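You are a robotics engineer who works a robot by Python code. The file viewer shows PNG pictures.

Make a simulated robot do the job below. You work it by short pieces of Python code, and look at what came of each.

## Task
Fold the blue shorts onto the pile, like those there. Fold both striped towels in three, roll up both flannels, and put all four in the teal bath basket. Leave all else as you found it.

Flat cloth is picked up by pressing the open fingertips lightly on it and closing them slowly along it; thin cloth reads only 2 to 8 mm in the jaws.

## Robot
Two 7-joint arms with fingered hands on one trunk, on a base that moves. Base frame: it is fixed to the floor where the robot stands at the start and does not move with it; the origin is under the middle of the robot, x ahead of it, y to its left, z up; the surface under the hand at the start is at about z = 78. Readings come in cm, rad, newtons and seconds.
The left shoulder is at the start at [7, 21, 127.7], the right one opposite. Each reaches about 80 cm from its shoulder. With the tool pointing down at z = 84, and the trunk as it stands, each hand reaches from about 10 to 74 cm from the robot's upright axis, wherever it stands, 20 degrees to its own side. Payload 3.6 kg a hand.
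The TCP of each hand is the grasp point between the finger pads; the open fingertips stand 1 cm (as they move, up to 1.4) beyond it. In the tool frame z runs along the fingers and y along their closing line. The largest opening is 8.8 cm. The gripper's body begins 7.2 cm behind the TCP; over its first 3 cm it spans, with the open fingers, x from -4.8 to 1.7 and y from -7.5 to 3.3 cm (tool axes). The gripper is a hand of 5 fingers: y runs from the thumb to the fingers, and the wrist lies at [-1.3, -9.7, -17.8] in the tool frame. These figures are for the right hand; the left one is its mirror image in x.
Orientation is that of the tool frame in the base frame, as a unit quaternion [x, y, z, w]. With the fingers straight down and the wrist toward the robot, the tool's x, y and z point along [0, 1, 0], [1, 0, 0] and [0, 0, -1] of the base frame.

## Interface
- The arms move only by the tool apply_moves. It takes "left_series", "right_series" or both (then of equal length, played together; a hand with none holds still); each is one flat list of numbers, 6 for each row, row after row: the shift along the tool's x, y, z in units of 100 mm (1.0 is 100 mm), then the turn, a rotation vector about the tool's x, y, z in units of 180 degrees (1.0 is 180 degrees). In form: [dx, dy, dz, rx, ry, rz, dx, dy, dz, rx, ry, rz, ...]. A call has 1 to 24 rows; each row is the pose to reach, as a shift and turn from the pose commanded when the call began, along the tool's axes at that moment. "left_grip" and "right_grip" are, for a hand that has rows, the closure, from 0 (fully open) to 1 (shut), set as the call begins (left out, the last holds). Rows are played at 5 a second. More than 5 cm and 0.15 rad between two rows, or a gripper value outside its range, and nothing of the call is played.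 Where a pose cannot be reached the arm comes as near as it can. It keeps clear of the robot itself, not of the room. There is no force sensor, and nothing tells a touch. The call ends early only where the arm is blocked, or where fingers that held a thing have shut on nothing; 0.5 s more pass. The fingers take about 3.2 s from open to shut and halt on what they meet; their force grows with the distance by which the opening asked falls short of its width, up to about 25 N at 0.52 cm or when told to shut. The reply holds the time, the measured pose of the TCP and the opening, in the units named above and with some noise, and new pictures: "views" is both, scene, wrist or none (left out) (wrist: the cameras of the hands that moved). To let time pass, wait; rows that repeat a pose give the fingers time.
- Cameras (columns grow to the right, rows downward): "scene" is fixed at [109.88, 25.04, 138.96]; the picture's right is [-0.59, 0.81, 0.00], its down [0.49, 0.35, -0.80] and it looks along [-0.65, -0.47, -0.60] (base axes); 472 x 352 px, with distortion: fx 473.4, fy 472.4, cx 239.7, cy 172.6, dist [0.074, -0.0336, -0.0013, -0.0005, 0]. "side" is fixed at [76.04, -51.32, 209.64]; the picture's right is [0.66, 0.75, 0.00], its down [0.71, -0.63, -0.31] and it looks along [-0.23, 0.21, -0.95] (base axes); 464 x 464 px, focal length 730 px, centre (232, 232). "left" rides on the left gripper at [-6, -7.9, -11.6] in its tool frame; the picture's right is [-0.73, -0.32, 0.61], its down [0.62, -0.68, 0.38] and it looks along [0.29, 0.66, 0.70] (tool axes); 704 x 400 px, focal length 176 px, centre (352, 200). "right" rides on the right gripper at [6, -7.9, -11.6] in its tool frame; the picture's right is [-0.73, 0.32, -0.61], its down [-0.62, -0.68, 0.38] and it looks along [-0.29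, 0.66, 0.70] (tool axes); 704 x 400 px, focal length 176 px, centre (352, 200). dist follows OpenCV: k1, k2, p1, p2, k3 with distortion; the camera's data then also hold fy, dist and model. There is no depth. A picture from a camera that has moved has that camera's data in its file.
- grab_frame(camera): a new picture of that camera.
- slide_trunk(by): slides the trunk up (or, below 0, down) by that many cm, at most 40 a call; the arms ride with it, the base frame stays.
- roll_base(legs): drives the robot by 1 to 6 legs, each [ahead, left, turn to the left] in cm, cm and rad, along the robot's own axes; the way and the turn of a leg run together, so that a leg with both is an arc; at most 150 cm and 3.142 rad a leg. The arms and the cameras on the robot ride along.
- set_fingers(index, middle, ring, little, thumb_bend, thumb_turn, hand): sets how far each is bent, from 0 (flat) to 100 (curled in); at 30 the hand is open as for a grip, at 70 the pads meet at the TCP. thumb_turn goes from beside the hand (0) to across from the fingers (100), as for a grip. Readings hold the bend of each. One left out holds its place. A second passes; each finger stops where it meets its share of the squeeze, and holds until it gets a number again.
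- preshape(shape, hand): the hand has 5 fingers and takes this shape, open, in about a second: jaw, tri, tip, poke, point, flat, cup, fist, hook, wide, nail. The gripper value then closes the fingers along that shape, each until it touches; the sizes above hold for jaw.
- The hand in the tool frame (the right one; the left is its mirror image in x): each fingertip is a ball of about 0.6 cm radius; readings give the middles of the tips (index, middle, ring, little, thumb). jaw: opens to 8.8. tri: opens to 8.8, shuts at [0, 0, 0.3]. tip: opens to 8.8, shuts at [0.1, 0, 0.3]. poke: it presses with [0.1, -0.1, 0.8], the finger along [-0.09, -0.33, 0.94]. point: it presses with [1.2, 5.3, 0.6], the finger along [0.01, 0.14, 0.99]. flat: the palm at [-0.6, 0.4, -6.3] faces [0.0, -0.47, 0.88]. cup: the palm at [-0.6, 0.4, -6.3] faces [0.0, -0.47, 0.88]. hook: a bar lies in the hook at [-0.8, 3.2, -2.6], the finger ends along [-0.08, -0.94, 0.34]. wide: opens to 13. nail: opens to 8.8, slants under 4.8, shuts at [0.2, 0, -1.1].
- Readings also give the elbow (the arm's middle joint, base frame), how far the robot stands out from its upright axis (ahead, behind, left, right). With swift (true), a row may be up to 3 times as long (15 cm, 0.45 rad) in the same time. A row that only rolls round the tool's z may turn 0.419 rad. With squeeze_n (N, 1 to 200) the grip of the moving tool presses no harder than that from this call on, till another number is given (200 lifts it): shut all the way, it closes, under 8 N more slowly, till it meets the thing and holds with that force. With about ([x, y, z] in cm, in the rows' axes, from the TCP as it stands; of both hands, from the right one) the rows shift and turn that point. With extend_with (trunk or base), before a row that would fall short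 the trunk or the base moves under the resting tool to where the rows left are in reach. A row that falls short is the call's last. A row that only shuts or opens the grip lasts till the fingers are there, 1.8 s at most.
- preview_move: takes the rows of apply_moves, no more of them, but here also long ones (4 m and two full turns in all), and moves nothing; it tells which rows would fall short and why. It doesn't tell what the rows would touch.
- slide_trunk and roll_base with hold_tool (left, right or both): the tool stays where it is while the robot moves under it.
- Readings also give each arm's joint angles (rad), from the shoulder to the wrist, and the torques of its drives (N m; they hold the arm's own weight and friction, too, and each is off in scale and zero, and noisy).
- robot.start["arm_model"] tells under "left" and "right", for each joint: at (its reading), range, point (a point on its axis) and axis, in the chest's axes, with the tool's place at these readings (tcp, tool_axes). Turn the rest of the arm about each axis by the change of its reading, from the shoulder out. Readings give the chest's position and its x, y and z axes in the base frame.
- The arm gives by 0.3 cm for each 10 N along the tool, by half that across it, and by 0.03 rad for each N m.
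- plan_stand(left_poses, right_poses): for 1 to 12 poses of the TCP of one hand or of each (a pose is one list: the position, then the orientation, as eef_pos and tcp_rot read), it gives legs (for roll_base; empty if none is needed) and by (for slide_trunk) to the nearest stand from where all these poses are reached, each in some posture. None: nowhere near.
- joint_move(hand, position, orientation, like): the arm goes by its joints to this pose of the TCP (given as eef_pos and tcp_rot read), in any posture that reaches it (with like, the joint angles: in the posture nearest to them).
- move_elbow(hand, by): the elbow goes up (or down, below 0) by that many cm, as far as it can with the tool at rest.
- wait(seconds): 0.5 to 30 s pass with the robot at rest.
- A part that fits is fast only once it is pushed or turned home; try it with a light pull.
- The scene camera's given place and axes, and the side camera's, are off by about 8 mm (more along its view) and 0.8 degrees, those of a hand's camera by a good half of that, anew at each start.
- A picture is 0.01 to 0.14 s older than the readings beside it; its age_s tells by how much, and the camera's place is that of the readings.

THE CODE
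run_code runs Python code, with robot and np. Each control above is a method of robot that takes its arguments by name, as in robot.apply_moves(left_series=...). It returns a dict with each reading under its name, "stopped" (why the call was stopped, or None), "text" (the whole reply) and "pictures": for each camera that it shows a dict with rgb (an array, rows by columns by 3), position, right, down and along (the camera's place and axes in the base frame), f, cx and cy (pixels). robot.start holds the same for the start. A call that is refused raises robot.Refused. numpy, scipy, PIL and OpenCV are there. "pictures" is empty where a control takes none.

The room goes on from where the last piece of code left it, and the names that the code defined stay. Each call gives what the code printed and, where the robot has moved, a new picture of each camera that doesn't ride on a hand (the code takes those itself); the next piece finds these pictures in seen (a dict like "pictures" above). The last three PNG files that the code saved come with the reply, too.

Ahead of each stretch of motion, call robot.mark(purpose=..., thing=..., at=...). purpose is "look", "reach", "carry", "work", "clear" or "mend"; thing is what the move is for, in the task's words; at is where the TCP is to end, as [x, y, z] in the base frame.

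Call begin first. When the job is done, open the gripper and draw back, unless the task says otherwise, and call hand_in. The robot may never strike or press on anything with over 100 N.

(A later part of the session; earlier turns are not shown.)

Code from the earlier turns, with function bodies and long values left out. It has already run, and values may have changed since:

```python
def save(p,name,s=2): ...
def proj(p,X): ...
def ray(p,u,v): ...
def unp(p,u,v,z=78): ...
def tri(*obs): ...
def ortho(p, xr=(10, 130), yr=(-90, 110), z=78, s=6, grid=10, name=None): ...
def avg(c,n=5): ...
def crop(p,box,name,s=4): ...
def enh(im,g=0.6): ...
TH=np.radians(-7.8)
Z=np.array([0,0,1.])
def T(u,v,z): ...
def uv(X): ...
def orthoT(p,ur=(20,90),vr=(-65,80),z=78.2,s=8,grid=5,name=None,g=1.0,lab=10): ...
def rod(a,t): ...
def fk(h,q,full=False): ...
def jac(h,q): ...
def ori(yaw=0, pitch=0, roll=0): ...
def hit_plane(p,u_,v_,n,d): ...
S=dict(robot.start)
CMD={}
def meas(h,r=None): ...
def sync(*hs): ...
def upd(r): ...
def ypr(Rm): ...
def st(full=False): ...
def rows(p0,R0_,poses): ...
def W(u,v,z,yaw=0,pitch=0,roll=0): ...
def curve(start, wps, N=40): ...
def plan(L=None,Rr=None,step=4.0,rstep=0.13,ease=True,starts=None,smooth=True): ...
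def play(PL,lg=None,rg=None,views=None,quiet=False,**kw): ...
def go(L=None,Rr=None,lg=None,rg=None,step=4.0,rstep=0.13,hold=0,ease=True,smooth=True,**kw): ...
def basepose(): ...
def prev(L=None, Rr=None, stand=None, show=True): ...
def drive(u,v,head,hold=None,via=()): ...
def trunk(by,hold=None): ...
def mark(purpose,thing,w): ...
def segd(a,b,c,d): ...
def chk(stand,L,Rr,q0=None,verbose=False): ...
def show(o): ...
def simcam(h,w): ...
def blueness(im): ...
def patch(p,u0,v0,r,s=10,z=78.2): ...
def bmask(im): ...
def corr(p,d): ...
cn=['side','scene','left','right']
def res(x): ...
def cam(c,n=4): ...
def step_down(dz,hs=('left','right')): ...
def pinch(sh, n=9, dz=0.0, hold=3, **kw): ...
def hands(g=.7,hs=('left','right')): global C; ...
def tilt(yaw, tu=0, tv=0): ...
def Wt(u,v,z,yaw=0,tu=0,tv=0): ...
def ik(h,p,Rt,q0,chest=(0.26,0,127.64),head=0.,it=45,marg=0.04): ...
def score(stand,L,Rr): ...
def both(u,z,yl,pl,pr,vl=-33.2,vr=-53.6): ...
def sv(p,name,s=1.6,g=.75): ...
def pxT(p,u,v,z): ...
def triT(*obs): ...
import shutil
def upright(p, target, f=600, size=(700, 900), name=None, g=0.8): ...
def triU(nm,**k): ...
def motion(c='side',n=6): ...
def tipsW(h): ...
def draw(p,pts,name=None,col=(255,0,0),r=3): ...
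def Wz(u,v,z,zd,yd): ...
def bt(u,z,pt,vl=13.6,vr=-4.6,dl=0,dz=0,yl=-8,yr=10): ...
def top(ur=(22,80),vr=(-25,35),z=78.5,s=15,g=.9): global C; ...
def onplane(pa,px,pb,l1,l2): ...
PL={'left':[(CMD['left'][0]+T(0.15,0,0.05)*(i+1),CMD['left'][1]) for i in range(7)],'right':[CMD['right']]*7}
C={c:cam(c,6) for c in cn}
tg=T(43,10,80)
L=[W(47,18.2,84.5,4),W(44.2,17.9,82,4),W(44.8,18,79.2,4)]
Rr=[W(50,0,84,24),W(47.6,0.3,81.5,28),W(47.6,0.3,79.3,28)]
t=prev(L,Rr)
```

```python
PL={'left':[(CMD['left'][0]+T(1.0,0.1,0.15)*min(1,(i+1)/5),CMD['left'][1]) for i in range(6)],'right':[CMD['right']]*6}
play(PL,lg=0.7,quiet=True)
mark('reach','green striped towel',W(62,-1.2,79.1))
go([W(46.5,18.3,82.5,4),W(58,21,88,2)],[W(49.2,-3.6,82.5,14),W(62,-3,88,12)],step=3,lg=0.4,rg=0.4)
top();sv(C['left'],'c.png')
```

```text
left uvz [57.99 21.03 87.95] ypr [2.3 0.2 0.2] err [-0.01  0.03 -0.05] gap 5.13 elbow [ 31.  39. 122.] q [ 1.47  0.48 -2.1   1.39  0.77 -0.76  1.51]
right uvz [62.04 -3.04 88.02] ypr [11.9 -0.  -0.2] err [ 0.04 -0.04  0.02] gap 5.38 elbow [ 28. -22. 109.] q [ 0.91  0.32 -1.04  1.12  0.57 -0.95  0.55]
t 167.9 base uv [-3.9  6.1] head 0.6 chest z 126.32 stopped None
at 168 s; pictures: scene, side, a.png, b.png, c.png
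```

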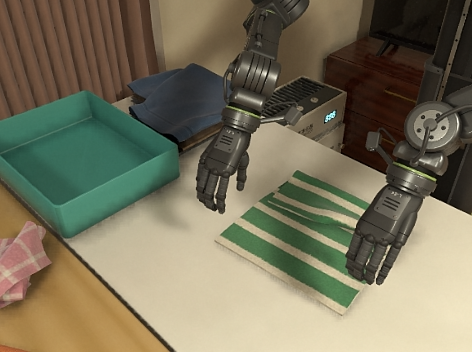

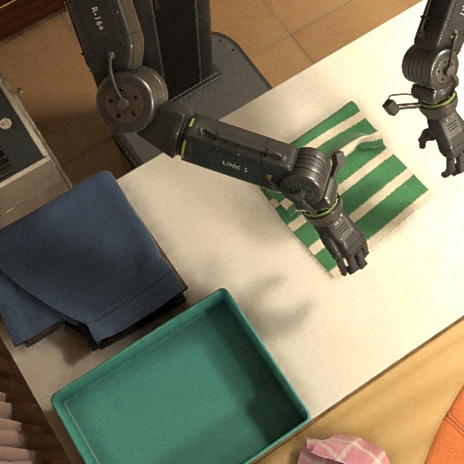

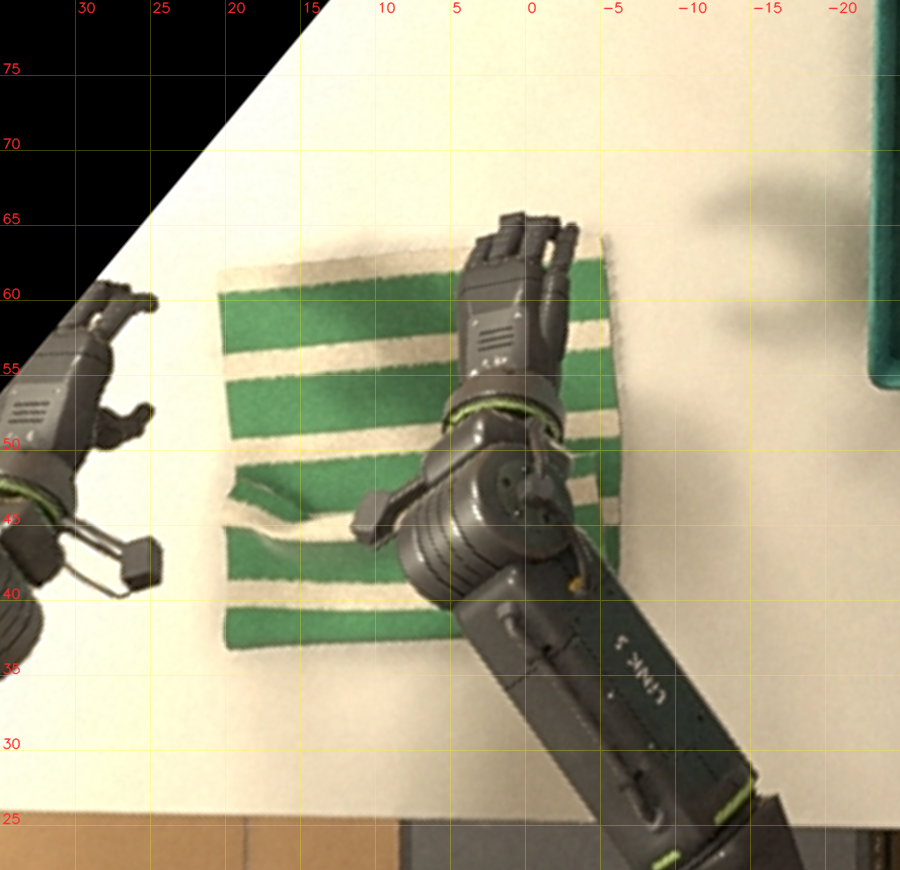

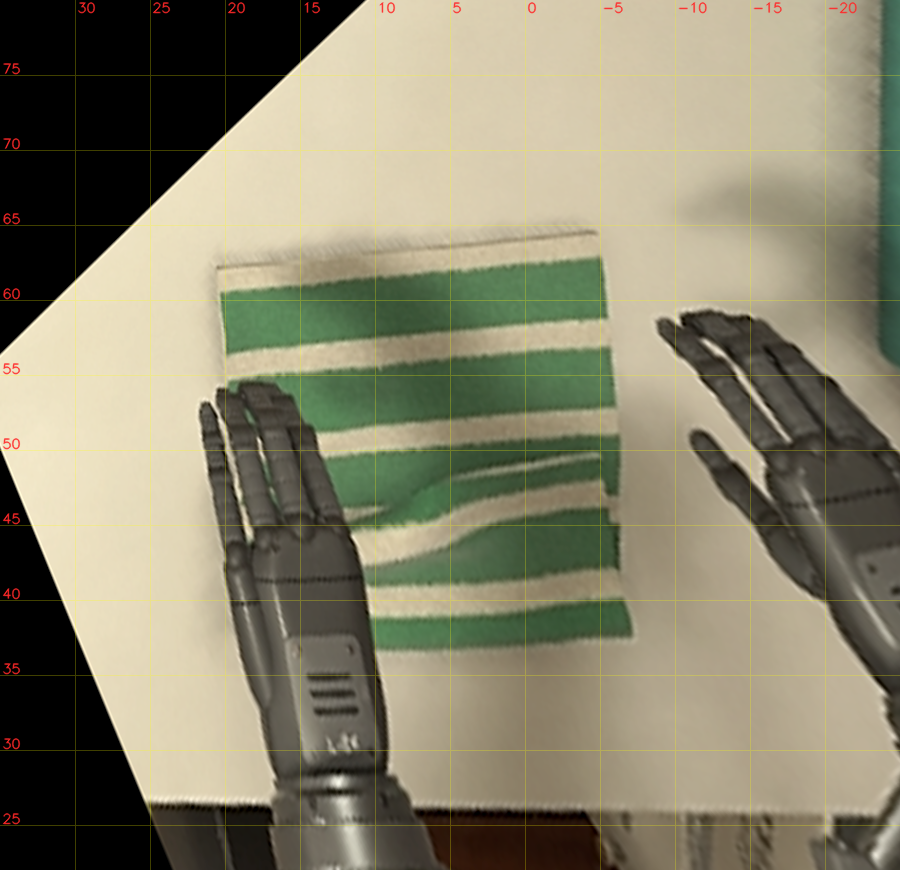

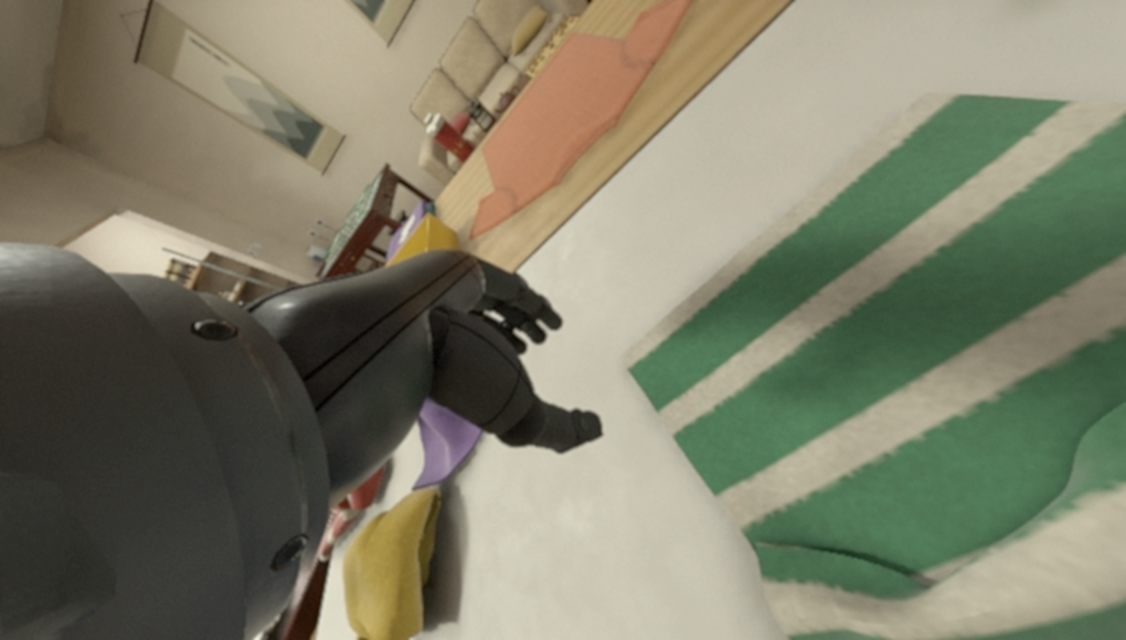

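```python
L=[W(59.2,17.5,82,3),W(59.2,17.4,78.95,3)];Rr=[W(61,-2.4,82,8),W(60.96,-2.4,78.95,8)]
t=prev(L,Rr)
if 'every row' in t:
    go(L,Rr,lg=0.58,rg=0.58,step=2.2)
    hands();shutil.copy('b.png','c.png')
    pinch({'left':-1.6,'right':-1.6},n=7,dz=0.0);print(S['left_bend'],S['right_bend'])
    hands()
```

```text
every row is in reach
left uvz [59.22 17.41 79.17] ypr [ 2.9  0.5 -0.1] err [0.02 0.01 0.22] gap 3.74 elbow [ 31.  32. 115.] q [ 1.24  0.24 -2.1   0.98  0.73 -0.62  1.53]
right uvz [60.96 -2.41 79.18] ypr [8.  0.3 0.2] err [ 0.   -0.01  0.23] gap 3.59 elbow [ 27. -18. 107.] q [ 0.84  0.2  -1.09  0.83  0.45 -0.73  0.65]
t 169.6 base uv [-3.9  6.1] head 0.6 chest z 126.35 stopped None
left uvz [57.58 17.22 79.22] ypr [ 2.9  0.3 -0.2] err [-0.03 -0.09  0.27] gap 0.0 elbow [ 31.  34. 115.] q [ 1.25  0.29 -2.09  1.09  0.66 -0.67  1.59]
right uvz [59.46 -2.66 79.27] ypr [8.  0.4 0.2] err [ 0.09 -0.04  0.32] gap 0.0 elbow [ 26. -20. 106.] q [ 0.79  0.25 -1.08  0.96  0.41 -0.78  0.7 ]
t 172.3 base uv [-3.9  6.1] head 0.6 chest z 126.33 stopped None
[68.0, 71.0, 72.0, 72.0, 70.0, 100.0] [66.0, 70.0, 72.0, 72.0, 70.0, 100.0]
at 172 s; pictures: scene, side, c.png, a.png, b.png
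```

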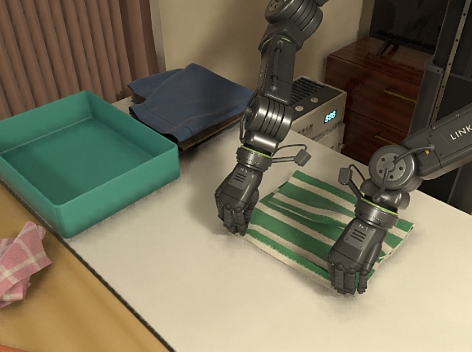

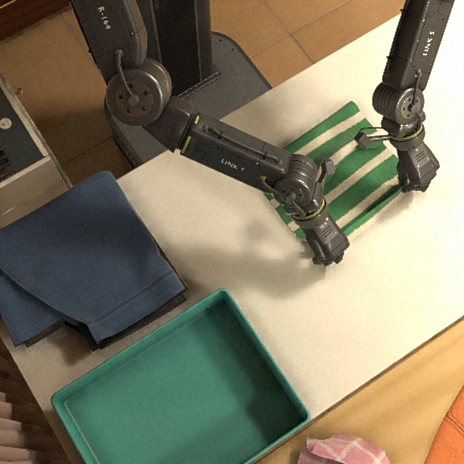

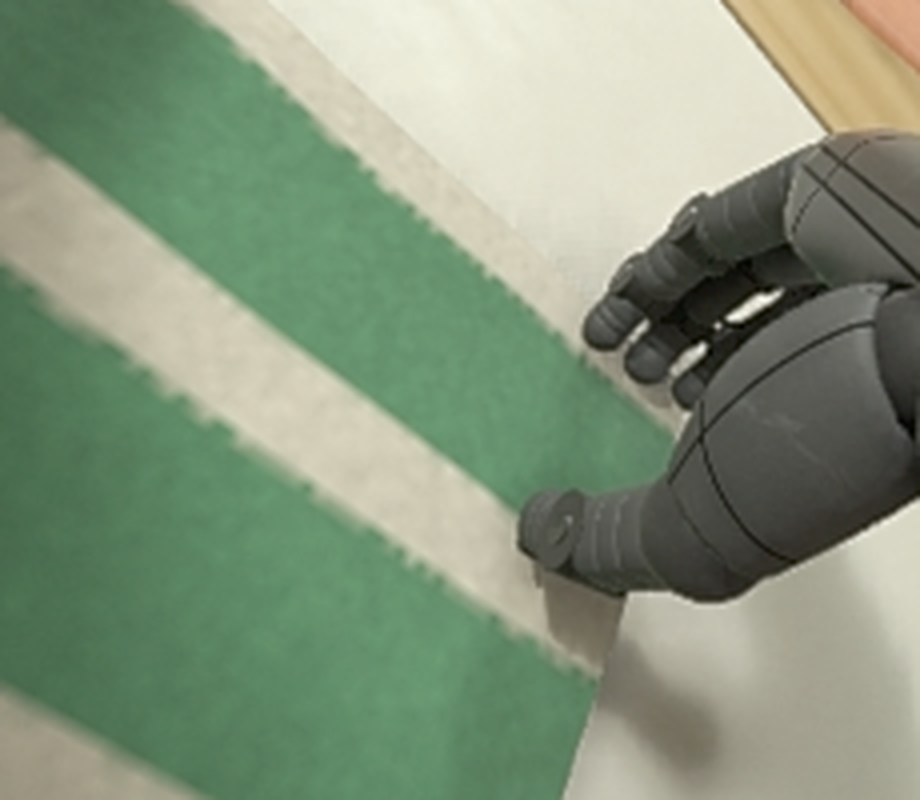

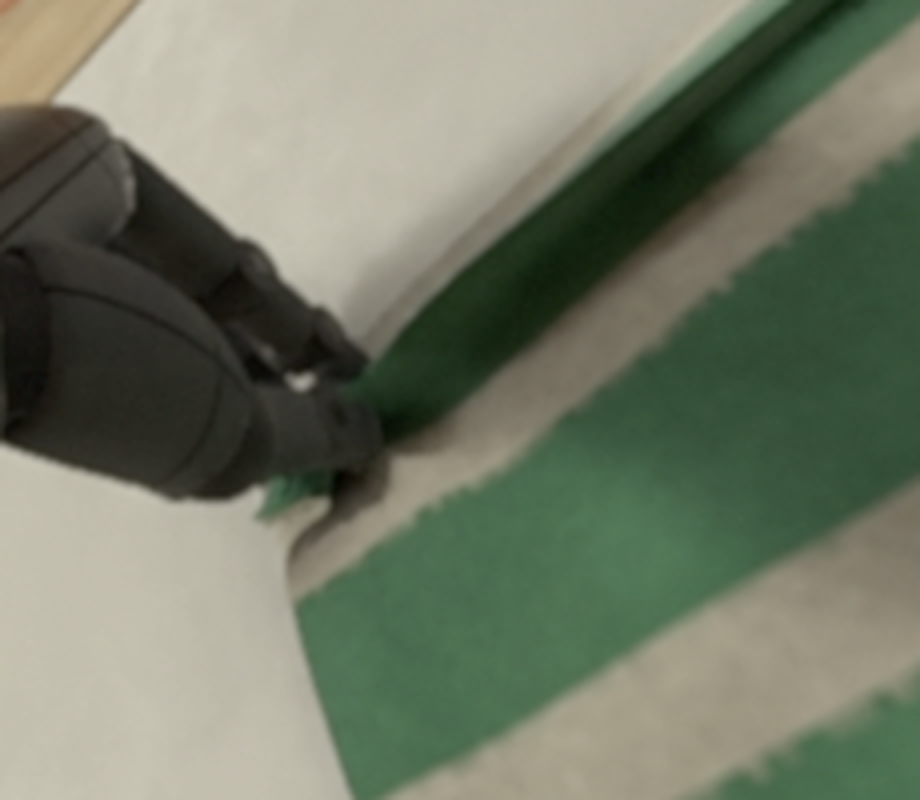

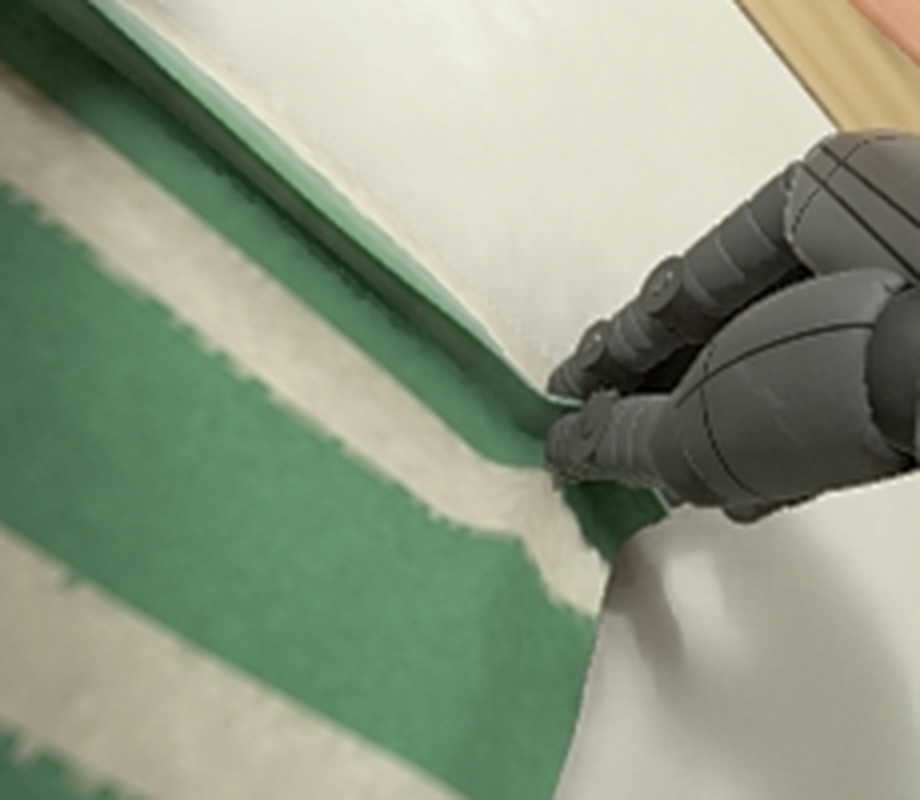

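```python
mark('work','green striped towel',W(45,-3.9,81.4))
Rr=[W(57.3,-2.8,83.2,8,5),W(52,-3.3,85.3,8,17),W(47.3,-3.7,83.8,8,30),W(44.9,-4.0,81.5,8,38)]
L=[W(55.5,17.3,83.2,3,5),W(50.3,17.1,85.2,2,17),W(45.9,16.9,83.7,0,30),W(43.6,16.9,81.5,-1,38)]
t=prev(L,Rr)
if 'every row' in t: go(L,Rr,step=2.2)
top(ur=(25,70),vr=(-15,30),z=79.5,s=20);sv(C['right'],'c.png')
```

```text
every row is in reach
left uvz [43.53 16.68 81.64] ypr [-0.8 37.9 -0.3] err [-0.07 -0.22  0.14] gap 0.0 elbow [ 23.  41. 108.] q [ 0.86  0.56 -2.01  1.72 -0.66 -1.41  2.13]
right uvz [44.83 -3.9  81.65] ypr [ 7.6 38.   0.3] err [-0.07  0.1   0.15] gap 0.0 elbow [  8. -29.  99.] q [ 0.11  0.54 -0.94  1.7  -1.03 -0.74  1.64]
t 174.9 base uv [-3.9  6.1] head 0.6 chest z 126.29 stopped None
at 175 s; pictures: scene, side, a.png, b.png, c.png
```

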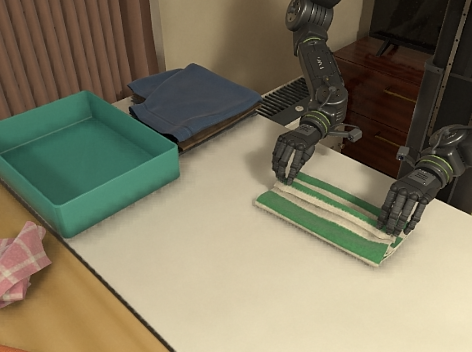

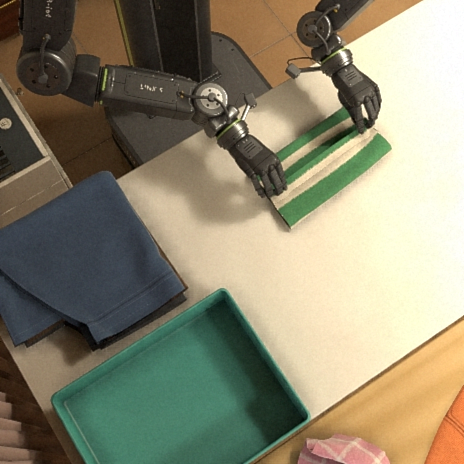

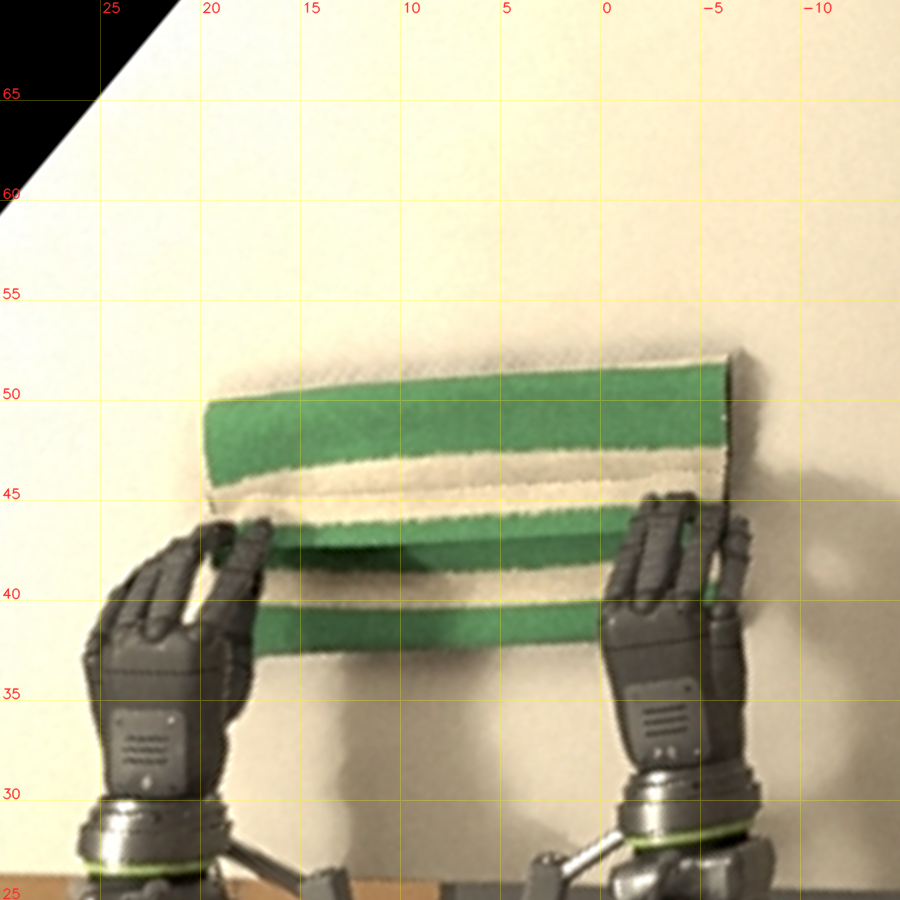

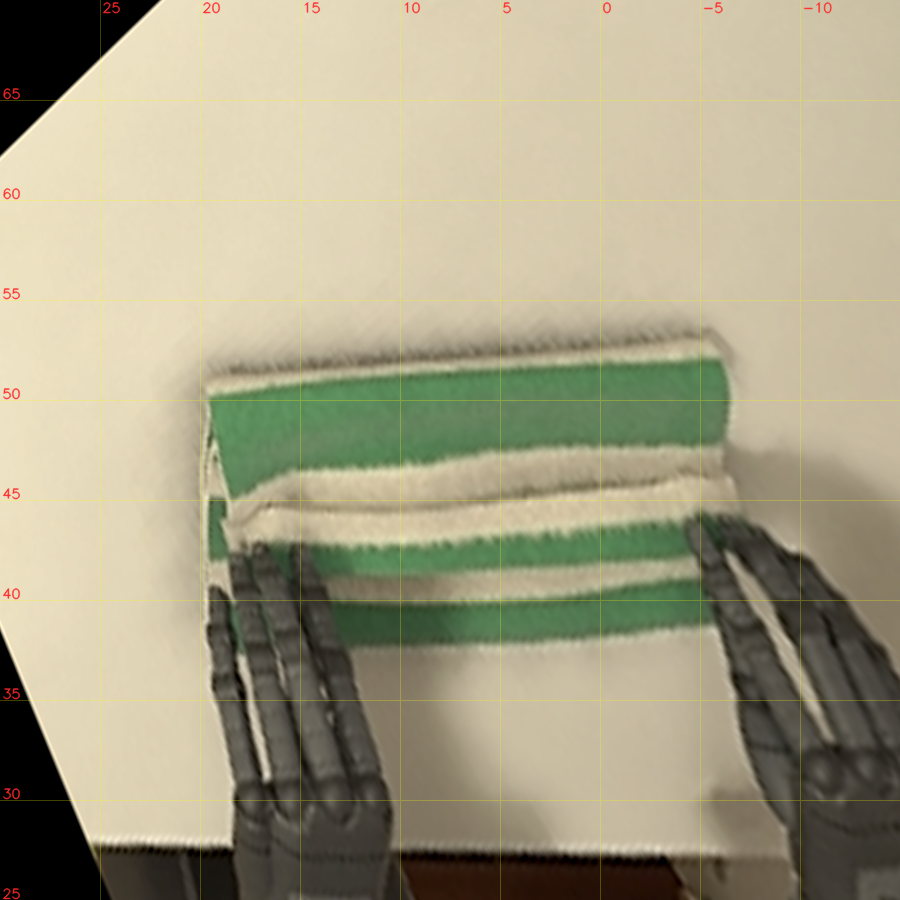

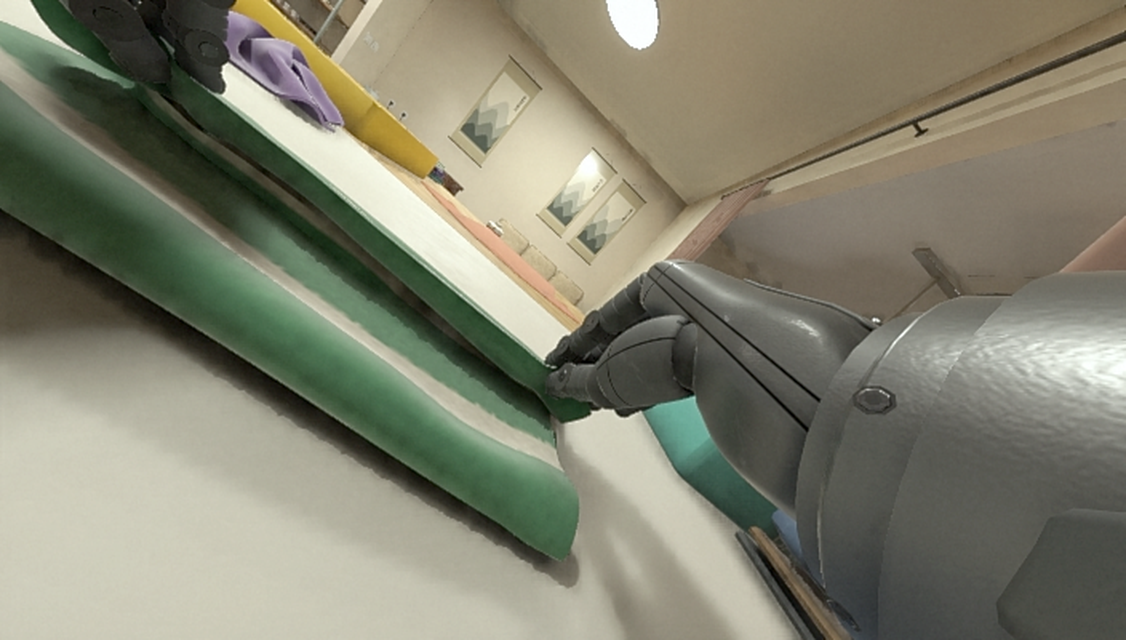

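```python
mark('clear','green striped towel',W(38,-3,85))
PL={h:[(CMD[h][0]+T(-0.15,0,0.14)*(i+1),CMD[h][1]) for i in range(6)] for h in('left','right')}
play(PL,lg=0.55,rg=0.55,quiet=True)
go([W(39,16.6,83,-1,34),W(36.5,16.3,86,0,12)],[W(40,-4.2,83,8,34),W(37.5,-3.3,86,6,12)],step=2.5,lg=0.4,rg=0.4)
top(ur=(25,70),vr=(-15,30),z=79.5,s=20);sv(C['right'],'c.png')
```

```text
left uvz [36.44 16.22 85.94] ypr [-0.1 12.   0.2] err [-0.06 -0.08 -0.06] gap 5.24 elbow [ 15.  46. 105.] q [ 0.52  0.72 -1.4   2.15 -0.22 -1.39  1.46]
right uvz [37.47 -3.27 86.02] ypr [ 6.  11.8  0.1] err [-0.03  0.03  0.02] gap 5.2 elbow [ 10. -31. 101.] q [ 0.18  0.64 -0.97  2.14 -0.23 -1.22  1.09]
t 178.4 base uv [-3.9  6.1] head 0.6 chest z 126.38 stopped None
at 178 s; pictures: scene, side, a.png, b.png, c.png
```

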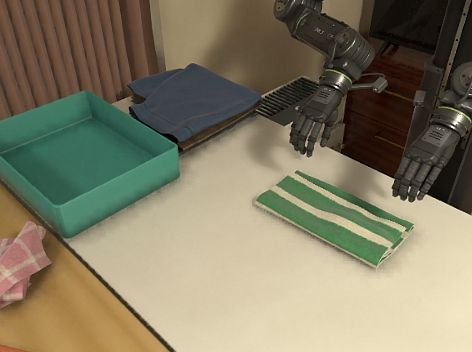

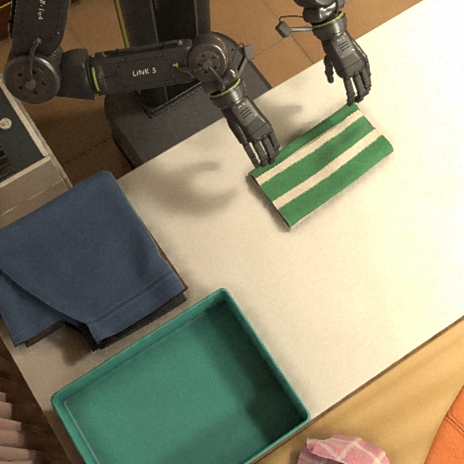

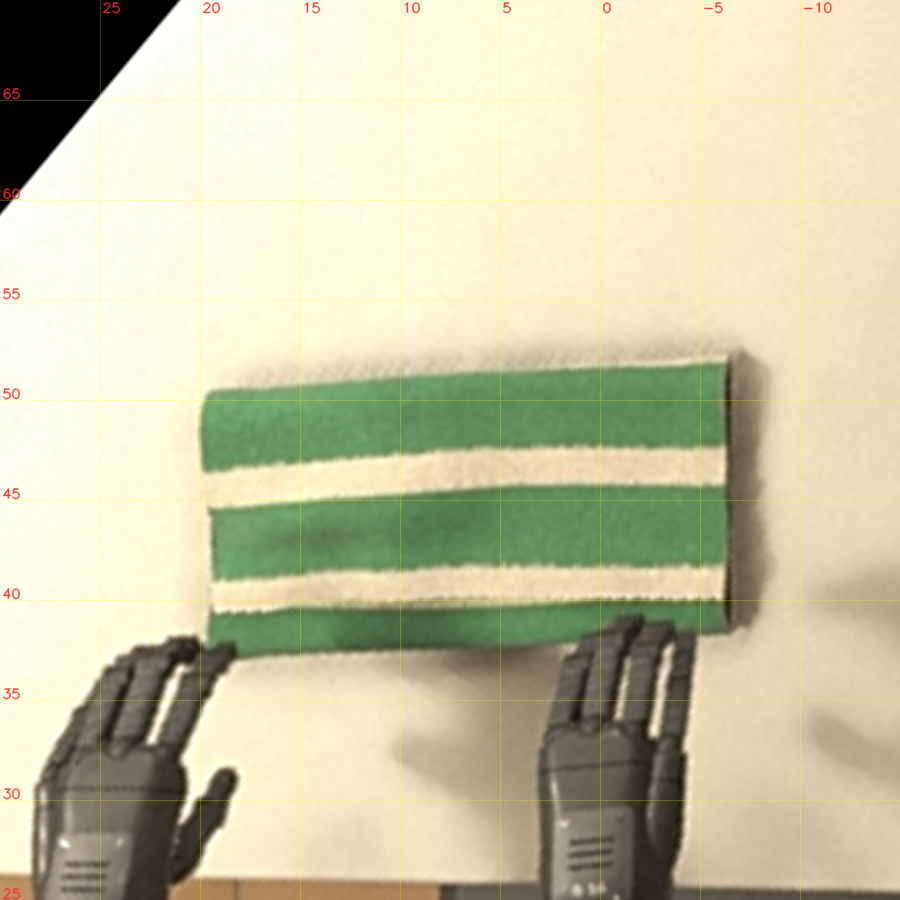

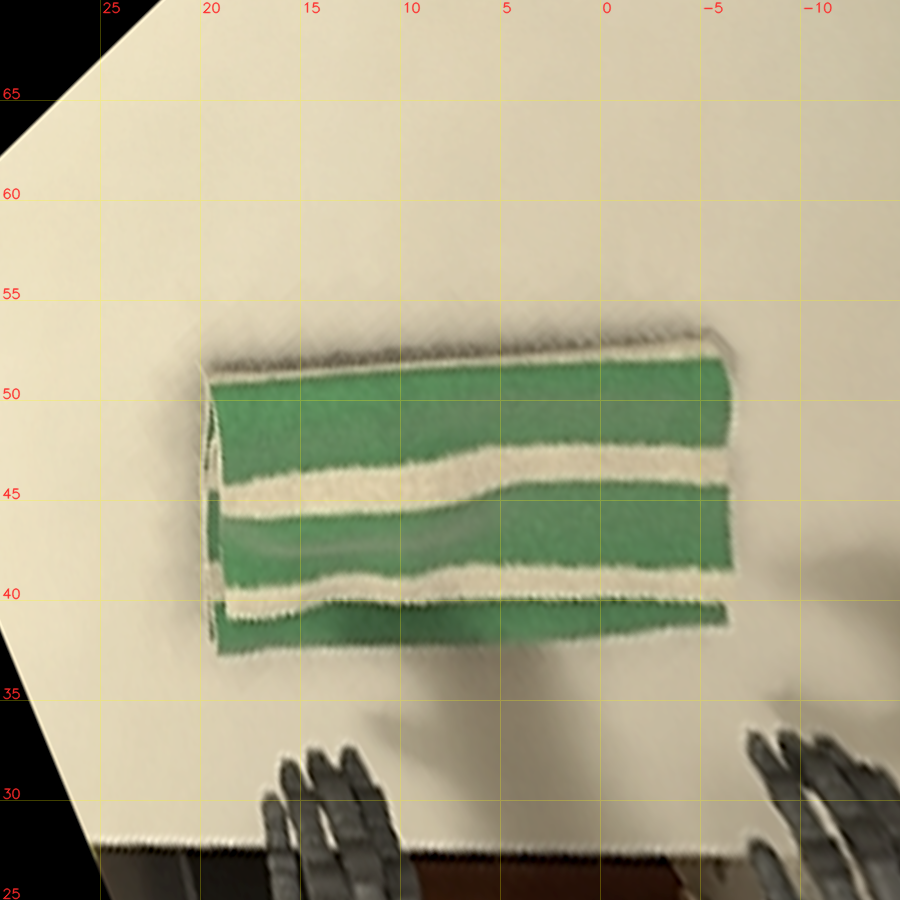

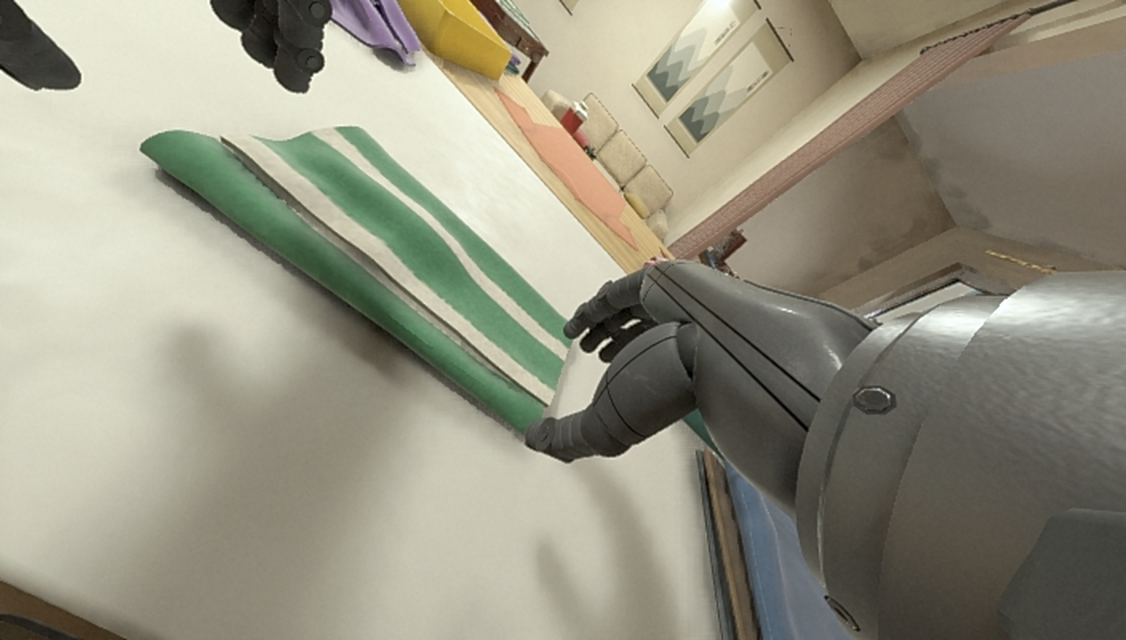

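```python
C={c:cam(c,6) for c in('side','scene')}
for px in[(299,108),(314,99)]:
    X,e=tri((C['scene'],*px),(C['side'],5,123));print(uv(X).round(1),np.round(e,2))
for z in(60,63,66):print(z,uv(unp(C['side'],48,156,z)).round(1))
for a,b in [((556/2.5,722/2.5),(707/4,40+418/4)),((773/2.5,1045/2.5),(228/4,40+662/4)),((130/2.5,995/2.5),(345/4,40+203/4))]:
    X,e=tri((C['side'],*a),(C['scene'],*b));print('rim',uv(X).round(1),np.round(e,2))
X,e=tri((C['side'],162/2.5,1004/2.5),(C['scene'],368/4,40+308/4));print('floor corner',uv(X).round(1),np.round(e,2))
L=[Wt(70,-32.5,100,-15,15),Wt(78,-32.5,90,-15,15),Wt(71,-32.5,81,-15,20)];Rr=[Wt(70,-51.5,100,0,15),Wt(78,-51.5,90,0,15),Wt(71,-51.5,81,0,20)]
for stand in[(16,-10,-28,126),(16,-10,-28,120),(14,-8,-20,120),(16,-8,-20,126),(16,-8,-20,120),(18,-9,-15,126)]:
    print(stand,score(stand,L,Rr),prev(L,Rr,stand,show=False)[:160])
orthoT(C['side'],(50,88),(-64,-20),z=78.6,s=20,name='a.png');
```

```text
[ -7.9 -40.4  62.5] [0.2 0.2]
[ -9.1 -38.8  64.7] [2.56 2.56]
60 [  3.1 -36.3  60. ]
63 [  4.6 -36.4  63. ]
66 [  6.2 -36.5  66. ]
rim [ 55.9 -24.4  86. ] [0.03 0.03]
rim [ 82.  -24.8  85.8] [0.09 0.09]
rim [ 55.4 -58.4  85.6] [0. 0.]
floor corner [ 55.7 -57.8  78.7] [0. 0.]
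(16, -10, -28, 126) (0.1, 0.07, 60, 19) left hand would fall short: row 1 (row 1: the arm would meet the robot's body; short by 6.2 cm and 0.052 rad; another posture of the arm reaches the last pose; 
(16, -10, -28, 120) (0.0, 0.07, 58, 19) left hand would fall short: row 1, 2 (row 1: the arm would meet the robot's body; short by 13.1 cm and 0.122 rad; another posture of the arm reaches the last po
(14, -8, -20, 120) (0.0, 0.12, 58, 19) left hand would fall short: row 1, 2 (row 1: the arm would meet the robot's body; short by 15.6 cm and 0.07 rad; another posture of the arm reaches the last pos
(16, -8, -20, 126) (0.0, 0.1, 58, 19) left hand would fall short: row 1 (row 1: the arm would meet the robot's body; short by 8.9 cm and 0.035 rad; the last pose is in reach with the trunk moved by 
(16, -8, -20, 120) (0.0, 0.11, 56, 19) left hand would fall short: row 1, 2 (row 1: the arm would meet the robot's body; short by 15.7 cm and 0.07 rad; another posture of the arm reaches the last pos
(18, -9, -15, 126) (0.0, 0.1, 56, 19) left hand would fall short: row 1, 2 (row 1: the arm would meet the robot's body; short by 10.3 cm and 0.017 rad; the last pose is in reach with the trunk moved
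at 178 s; pictures: scene, side, a.png
```

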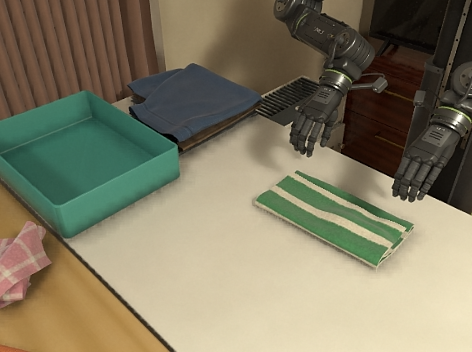

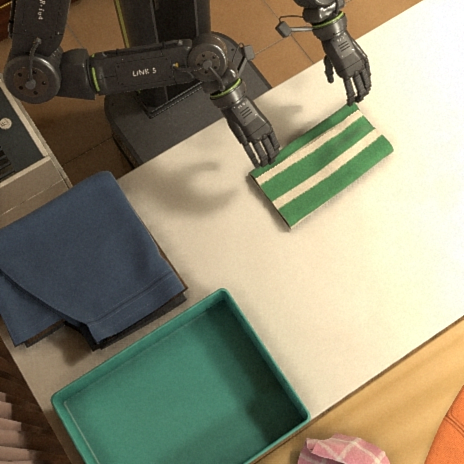

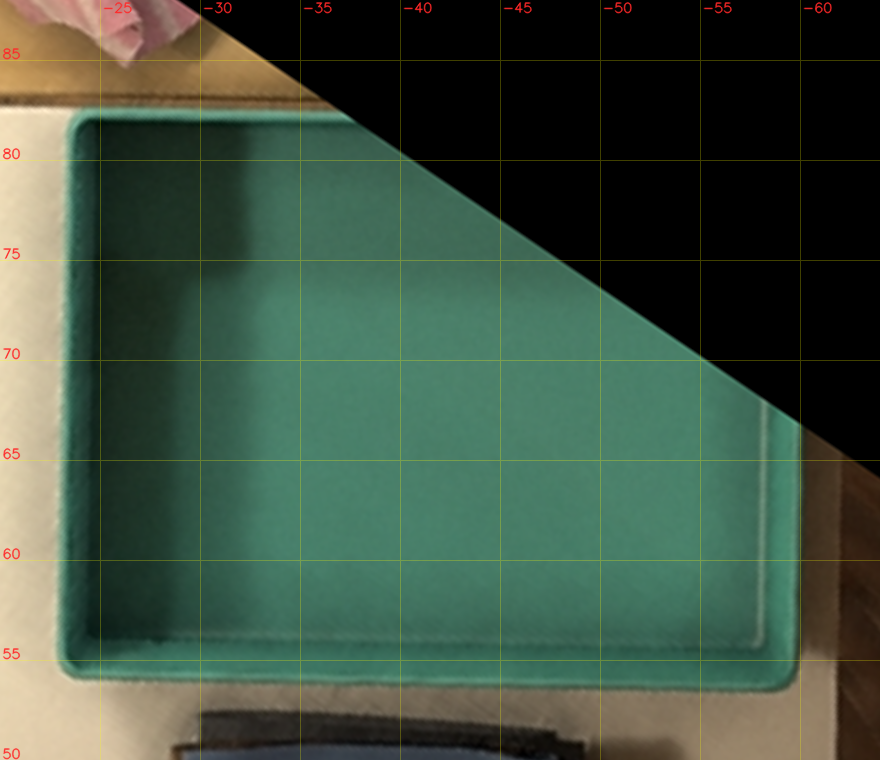

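```python
def tostand(w,stand):
    b,hd=basepose();Rz=rod(Z,hd-(TH+np.radians(stand[2])));b2=T(stand[0],stand[1],stand[3]-S['chest position'][2])
    return [(Rz@(p-b2)+b,Rz@Rm) for p,Rm in w]
def prevf(L=None,Rr=None,stand=None):
    if stand is not None: L=L and tostand(L,stand);Rr=Rr and tostand(Rr,stand)
    for k in(1,1.5,2.2,3.5):
        PL=plan(L,Rr,4*k,.13*k,ease=False)
        if len(next(iter(PL.values())))<=24:break
    t=prev(PL.get('left'),PL.get('right'),show=False)
    return 'ok' if 'every row' in t else '[%d rows] '%len(next(iter(PL.values())))+t[:260]
for yl,yr in[(-15,0),(-25,5),(-30,-5)]:
  L=[Wt(72,-24,102,yl,15),Wt(78,-32.5,94,yl,15),Wt(78,-32.5,90,yl,15),Wt(71,-32.5,81,yl,20)];Rr=[Wt(70,-43,102,yr,15),Wt(78,-51.5,94,yr,15),Wt(78,-51.5,90,yr,15),Wt(71,-51.5,81,yr,20)]
  for stand in[(16,-10,-28,126),(16,-8,-20,126),(16,-8,-20,120),(12,-8,-20,120),(12,-8,-30,120)]:
    print(yl,yr,stand,prevf(L,Rr,stand)[:170])
```

```text
-15 0 (16, -10, -28, 126) [16 rows] left hand would fall short: row 5, 6, 7, 8, 9, 10 (row 5: the arm would meet the robot's body; short by 2.8 cm and 0.035 rad; another posture of the arm reaches
-15 0 (16, -8, -20, 126) [15 rows] left hand would fall short: row 4, 5, 6, 7, 8, 9 (row 4: the arm would meet the robot's body; short by 1.2 cm and 0.0 rad; the last pose is in reach with the tr
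-15 0 (16, -8, -20, 120) [17 rows] left hand would fall short: row 4, 5, 6, 7, 8, 9, 10, 11, 12, 13 (row 4: the arm would meet the robot's body; short by 2.4 cm and 0.0 rad; another posture of th
-15 0 (12, -8, -20, 120) [17 rows] left hand would fall short: row 4, 5, 6, 7, 8, 9, 10, 11, 12, 13 (row 4: the arm would meet the robot's body; short by 2.5 cm and 0.0 rad; another posture of th
-15 0 (12, -8, -30, 120) [18 rows] left hand would fall short: row 4, 5, 6, 7, 8, 9, 10, 11, 12, 13, 14 (row 4: the arm would meet the robot's body; short by 1.1 cm and 0.0 rad; another posture o
-25 5 (16, -10, -28, 126) [16 rows] left hand would fall short: row 5, 6, 7, 8, 9, 10 (row 5: the arm would meet the robot's body; short by 2.8 cm and 0.017 rad; another posture of the arm reaches
-25 5 (16, -8, -20, 126) [15 rows] left hand would fall short: row 4, 5, 6, 7, 8, 9 (row 4: the arm would meet the robot's body; short by 0.9 cm and 0.0 rad; another posture of the arm reaches th
-25 5 (16, -8, -20, 120) [17 rows] left hand would fall short: row 4, 5, 6, 7, 8, 9, 10, 11, 12, 13 (row 4: the arm would meet the robot's body; short by 2.4 cm and 0.0 rad; another posture of th
-25 5 (12, -8, -20, 120) [17 rows] left hand would fall short: row 4, 5, 6, 7, 8, 9, 10, 11, 12, 13 (row 4: the arm would meet the robot's body; short by 2.3 cm and 0.0 rad; another posture of th
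-25 5 (12, -8, -30, 120) [18 rows] left hand would fall short: row 4, 5, 6, 7, 8, 9, 10, 11, 12, 13, 14 (row 4: the arm would meet the robot's body; short by 1.3 cm and 0.0 rad; another posture o
-30 -5 (16, -10, -28, 126) [16 rows] left hand would fall short: row 5, 6, 7, 8, 9, 10 (row 5: the arm would meet the robot's body; short by 2.8 cm and 0.017 rad; another posture of the arm reaches
-30 -5 (16, -8, -20, 126) [15 rows] left hand would fall short: row 4, 5, 6, 7, 8, 9 (row 4: the arm would meet the robot's body; short by 0.9 cm and 0.0 rad; another posture of the arm reaches th
-30 -5 (16, -8, -20, 120) [17 rows] left hand would fall short: row 4, 5, 6, 7, 8, 9, 10, 11, 12, 13 (row 4: the arm would meet the robot's body; short by 2.4 cm and 0.017 rad; another posture of 
-30 -5 (12, -8, -20, 120) [17 rows] left hand would fall short: row 4, 5, 6, 7, 8, 9, 10, 11, 12, 13 (row 4: the arm would meet the robot's body; short by 2.3 cm and 0.017 rad; another posture of 
-30 -5 (12, -8, -30, 120) [18 rows] left hand would fall short: row 4, 5, 6, 7, 8, 9, 10, 11, 12, 13, 14 (row 4: the arm would meet the robot's body; short by 1.3 cm and 0.0 rad; another posture o
at 178 s; pictures: scene, side
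```

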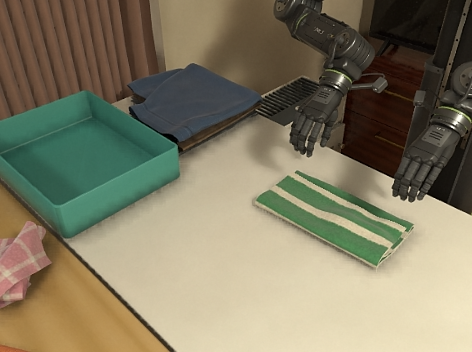

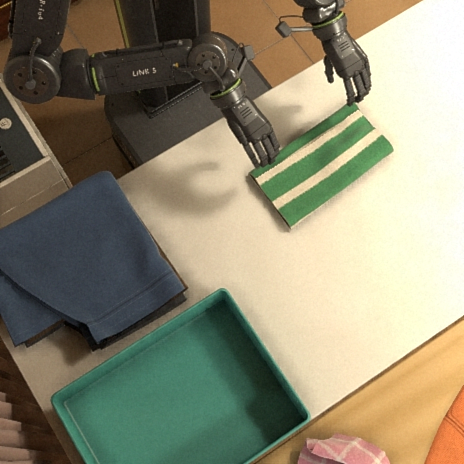

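```python
mark('reach','green striped towel',W(40,-3,79.2))
L=[W(39,16.3,82.5,0,3),W(39.3,16.3,79.15,0,0)];Rr=[W(39.8,-3,82.5,5,3),W(40.1,-3,79.15,5,0)]
t=prev(L,Rr)
if 'every row' in t:
    go(L,Rr,step=2.2,lg=0.33,rg=0.33)
    hands();shutil.copy('b.png','c.png')
    pinch({'left':2.2,'right':2.2},n=10,dz=0.05);print(S['left_bend'],S['right_bend'])
    hands()
```

```text
every row is in reach
left uvz [39.29 16.27 79.55] ypr [-0.1  1.1 -0.1] err [-0.01 -0.03  0.4 ] gap 5.83 elbow [ 17.  43. 104.] q [ 0.55  0.63 -1.35  1.86  0.02 -1.2   1.37]
right uvz [40.11 -2.98 79.54] ypr [4.9 0.6 0. ] err [0.01 0.02 0.39] gap 5.72 elbow [ 13. -28. 100.] q [ 0.27  0.52 -0.96  1.84 -0.02 -1.16  1.  ]
t 180.1 base uv [-3.9  6.1] head 0.6 chest z 126.4 stopped None
left uvz [41.56 16.11 79.56] ypr [-0.2  0.7 -0.2] err [ 0.06 -0.19  0.46] gap 0.72 elbow [ 19.  43. 105.] q [ 0.61  0.61 -1.35  1.79  0.08 -1.17  1.35]
right uvz [42.36 -2.79 79.66] ypr [4.9 0.2 0.1] err [0.07 0.02 0.56] gap 0.01 elbow [ 14. -27. 100.] q [ 0.32  0.49 -0.94  1.77  0.03 -1.14  0.96]
t 183.4 base uv [-3.9  6.1] head 0.6 chest z 126.31 stopped None
[67.0, 66.0, 70.0, 70.0, 67.0, 100.0] [67.0, 70.0, 71.0, 72.0, 68.0, 100.0]
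at 183 s; pictures: scene, side, c.png, a.png, b.png
```

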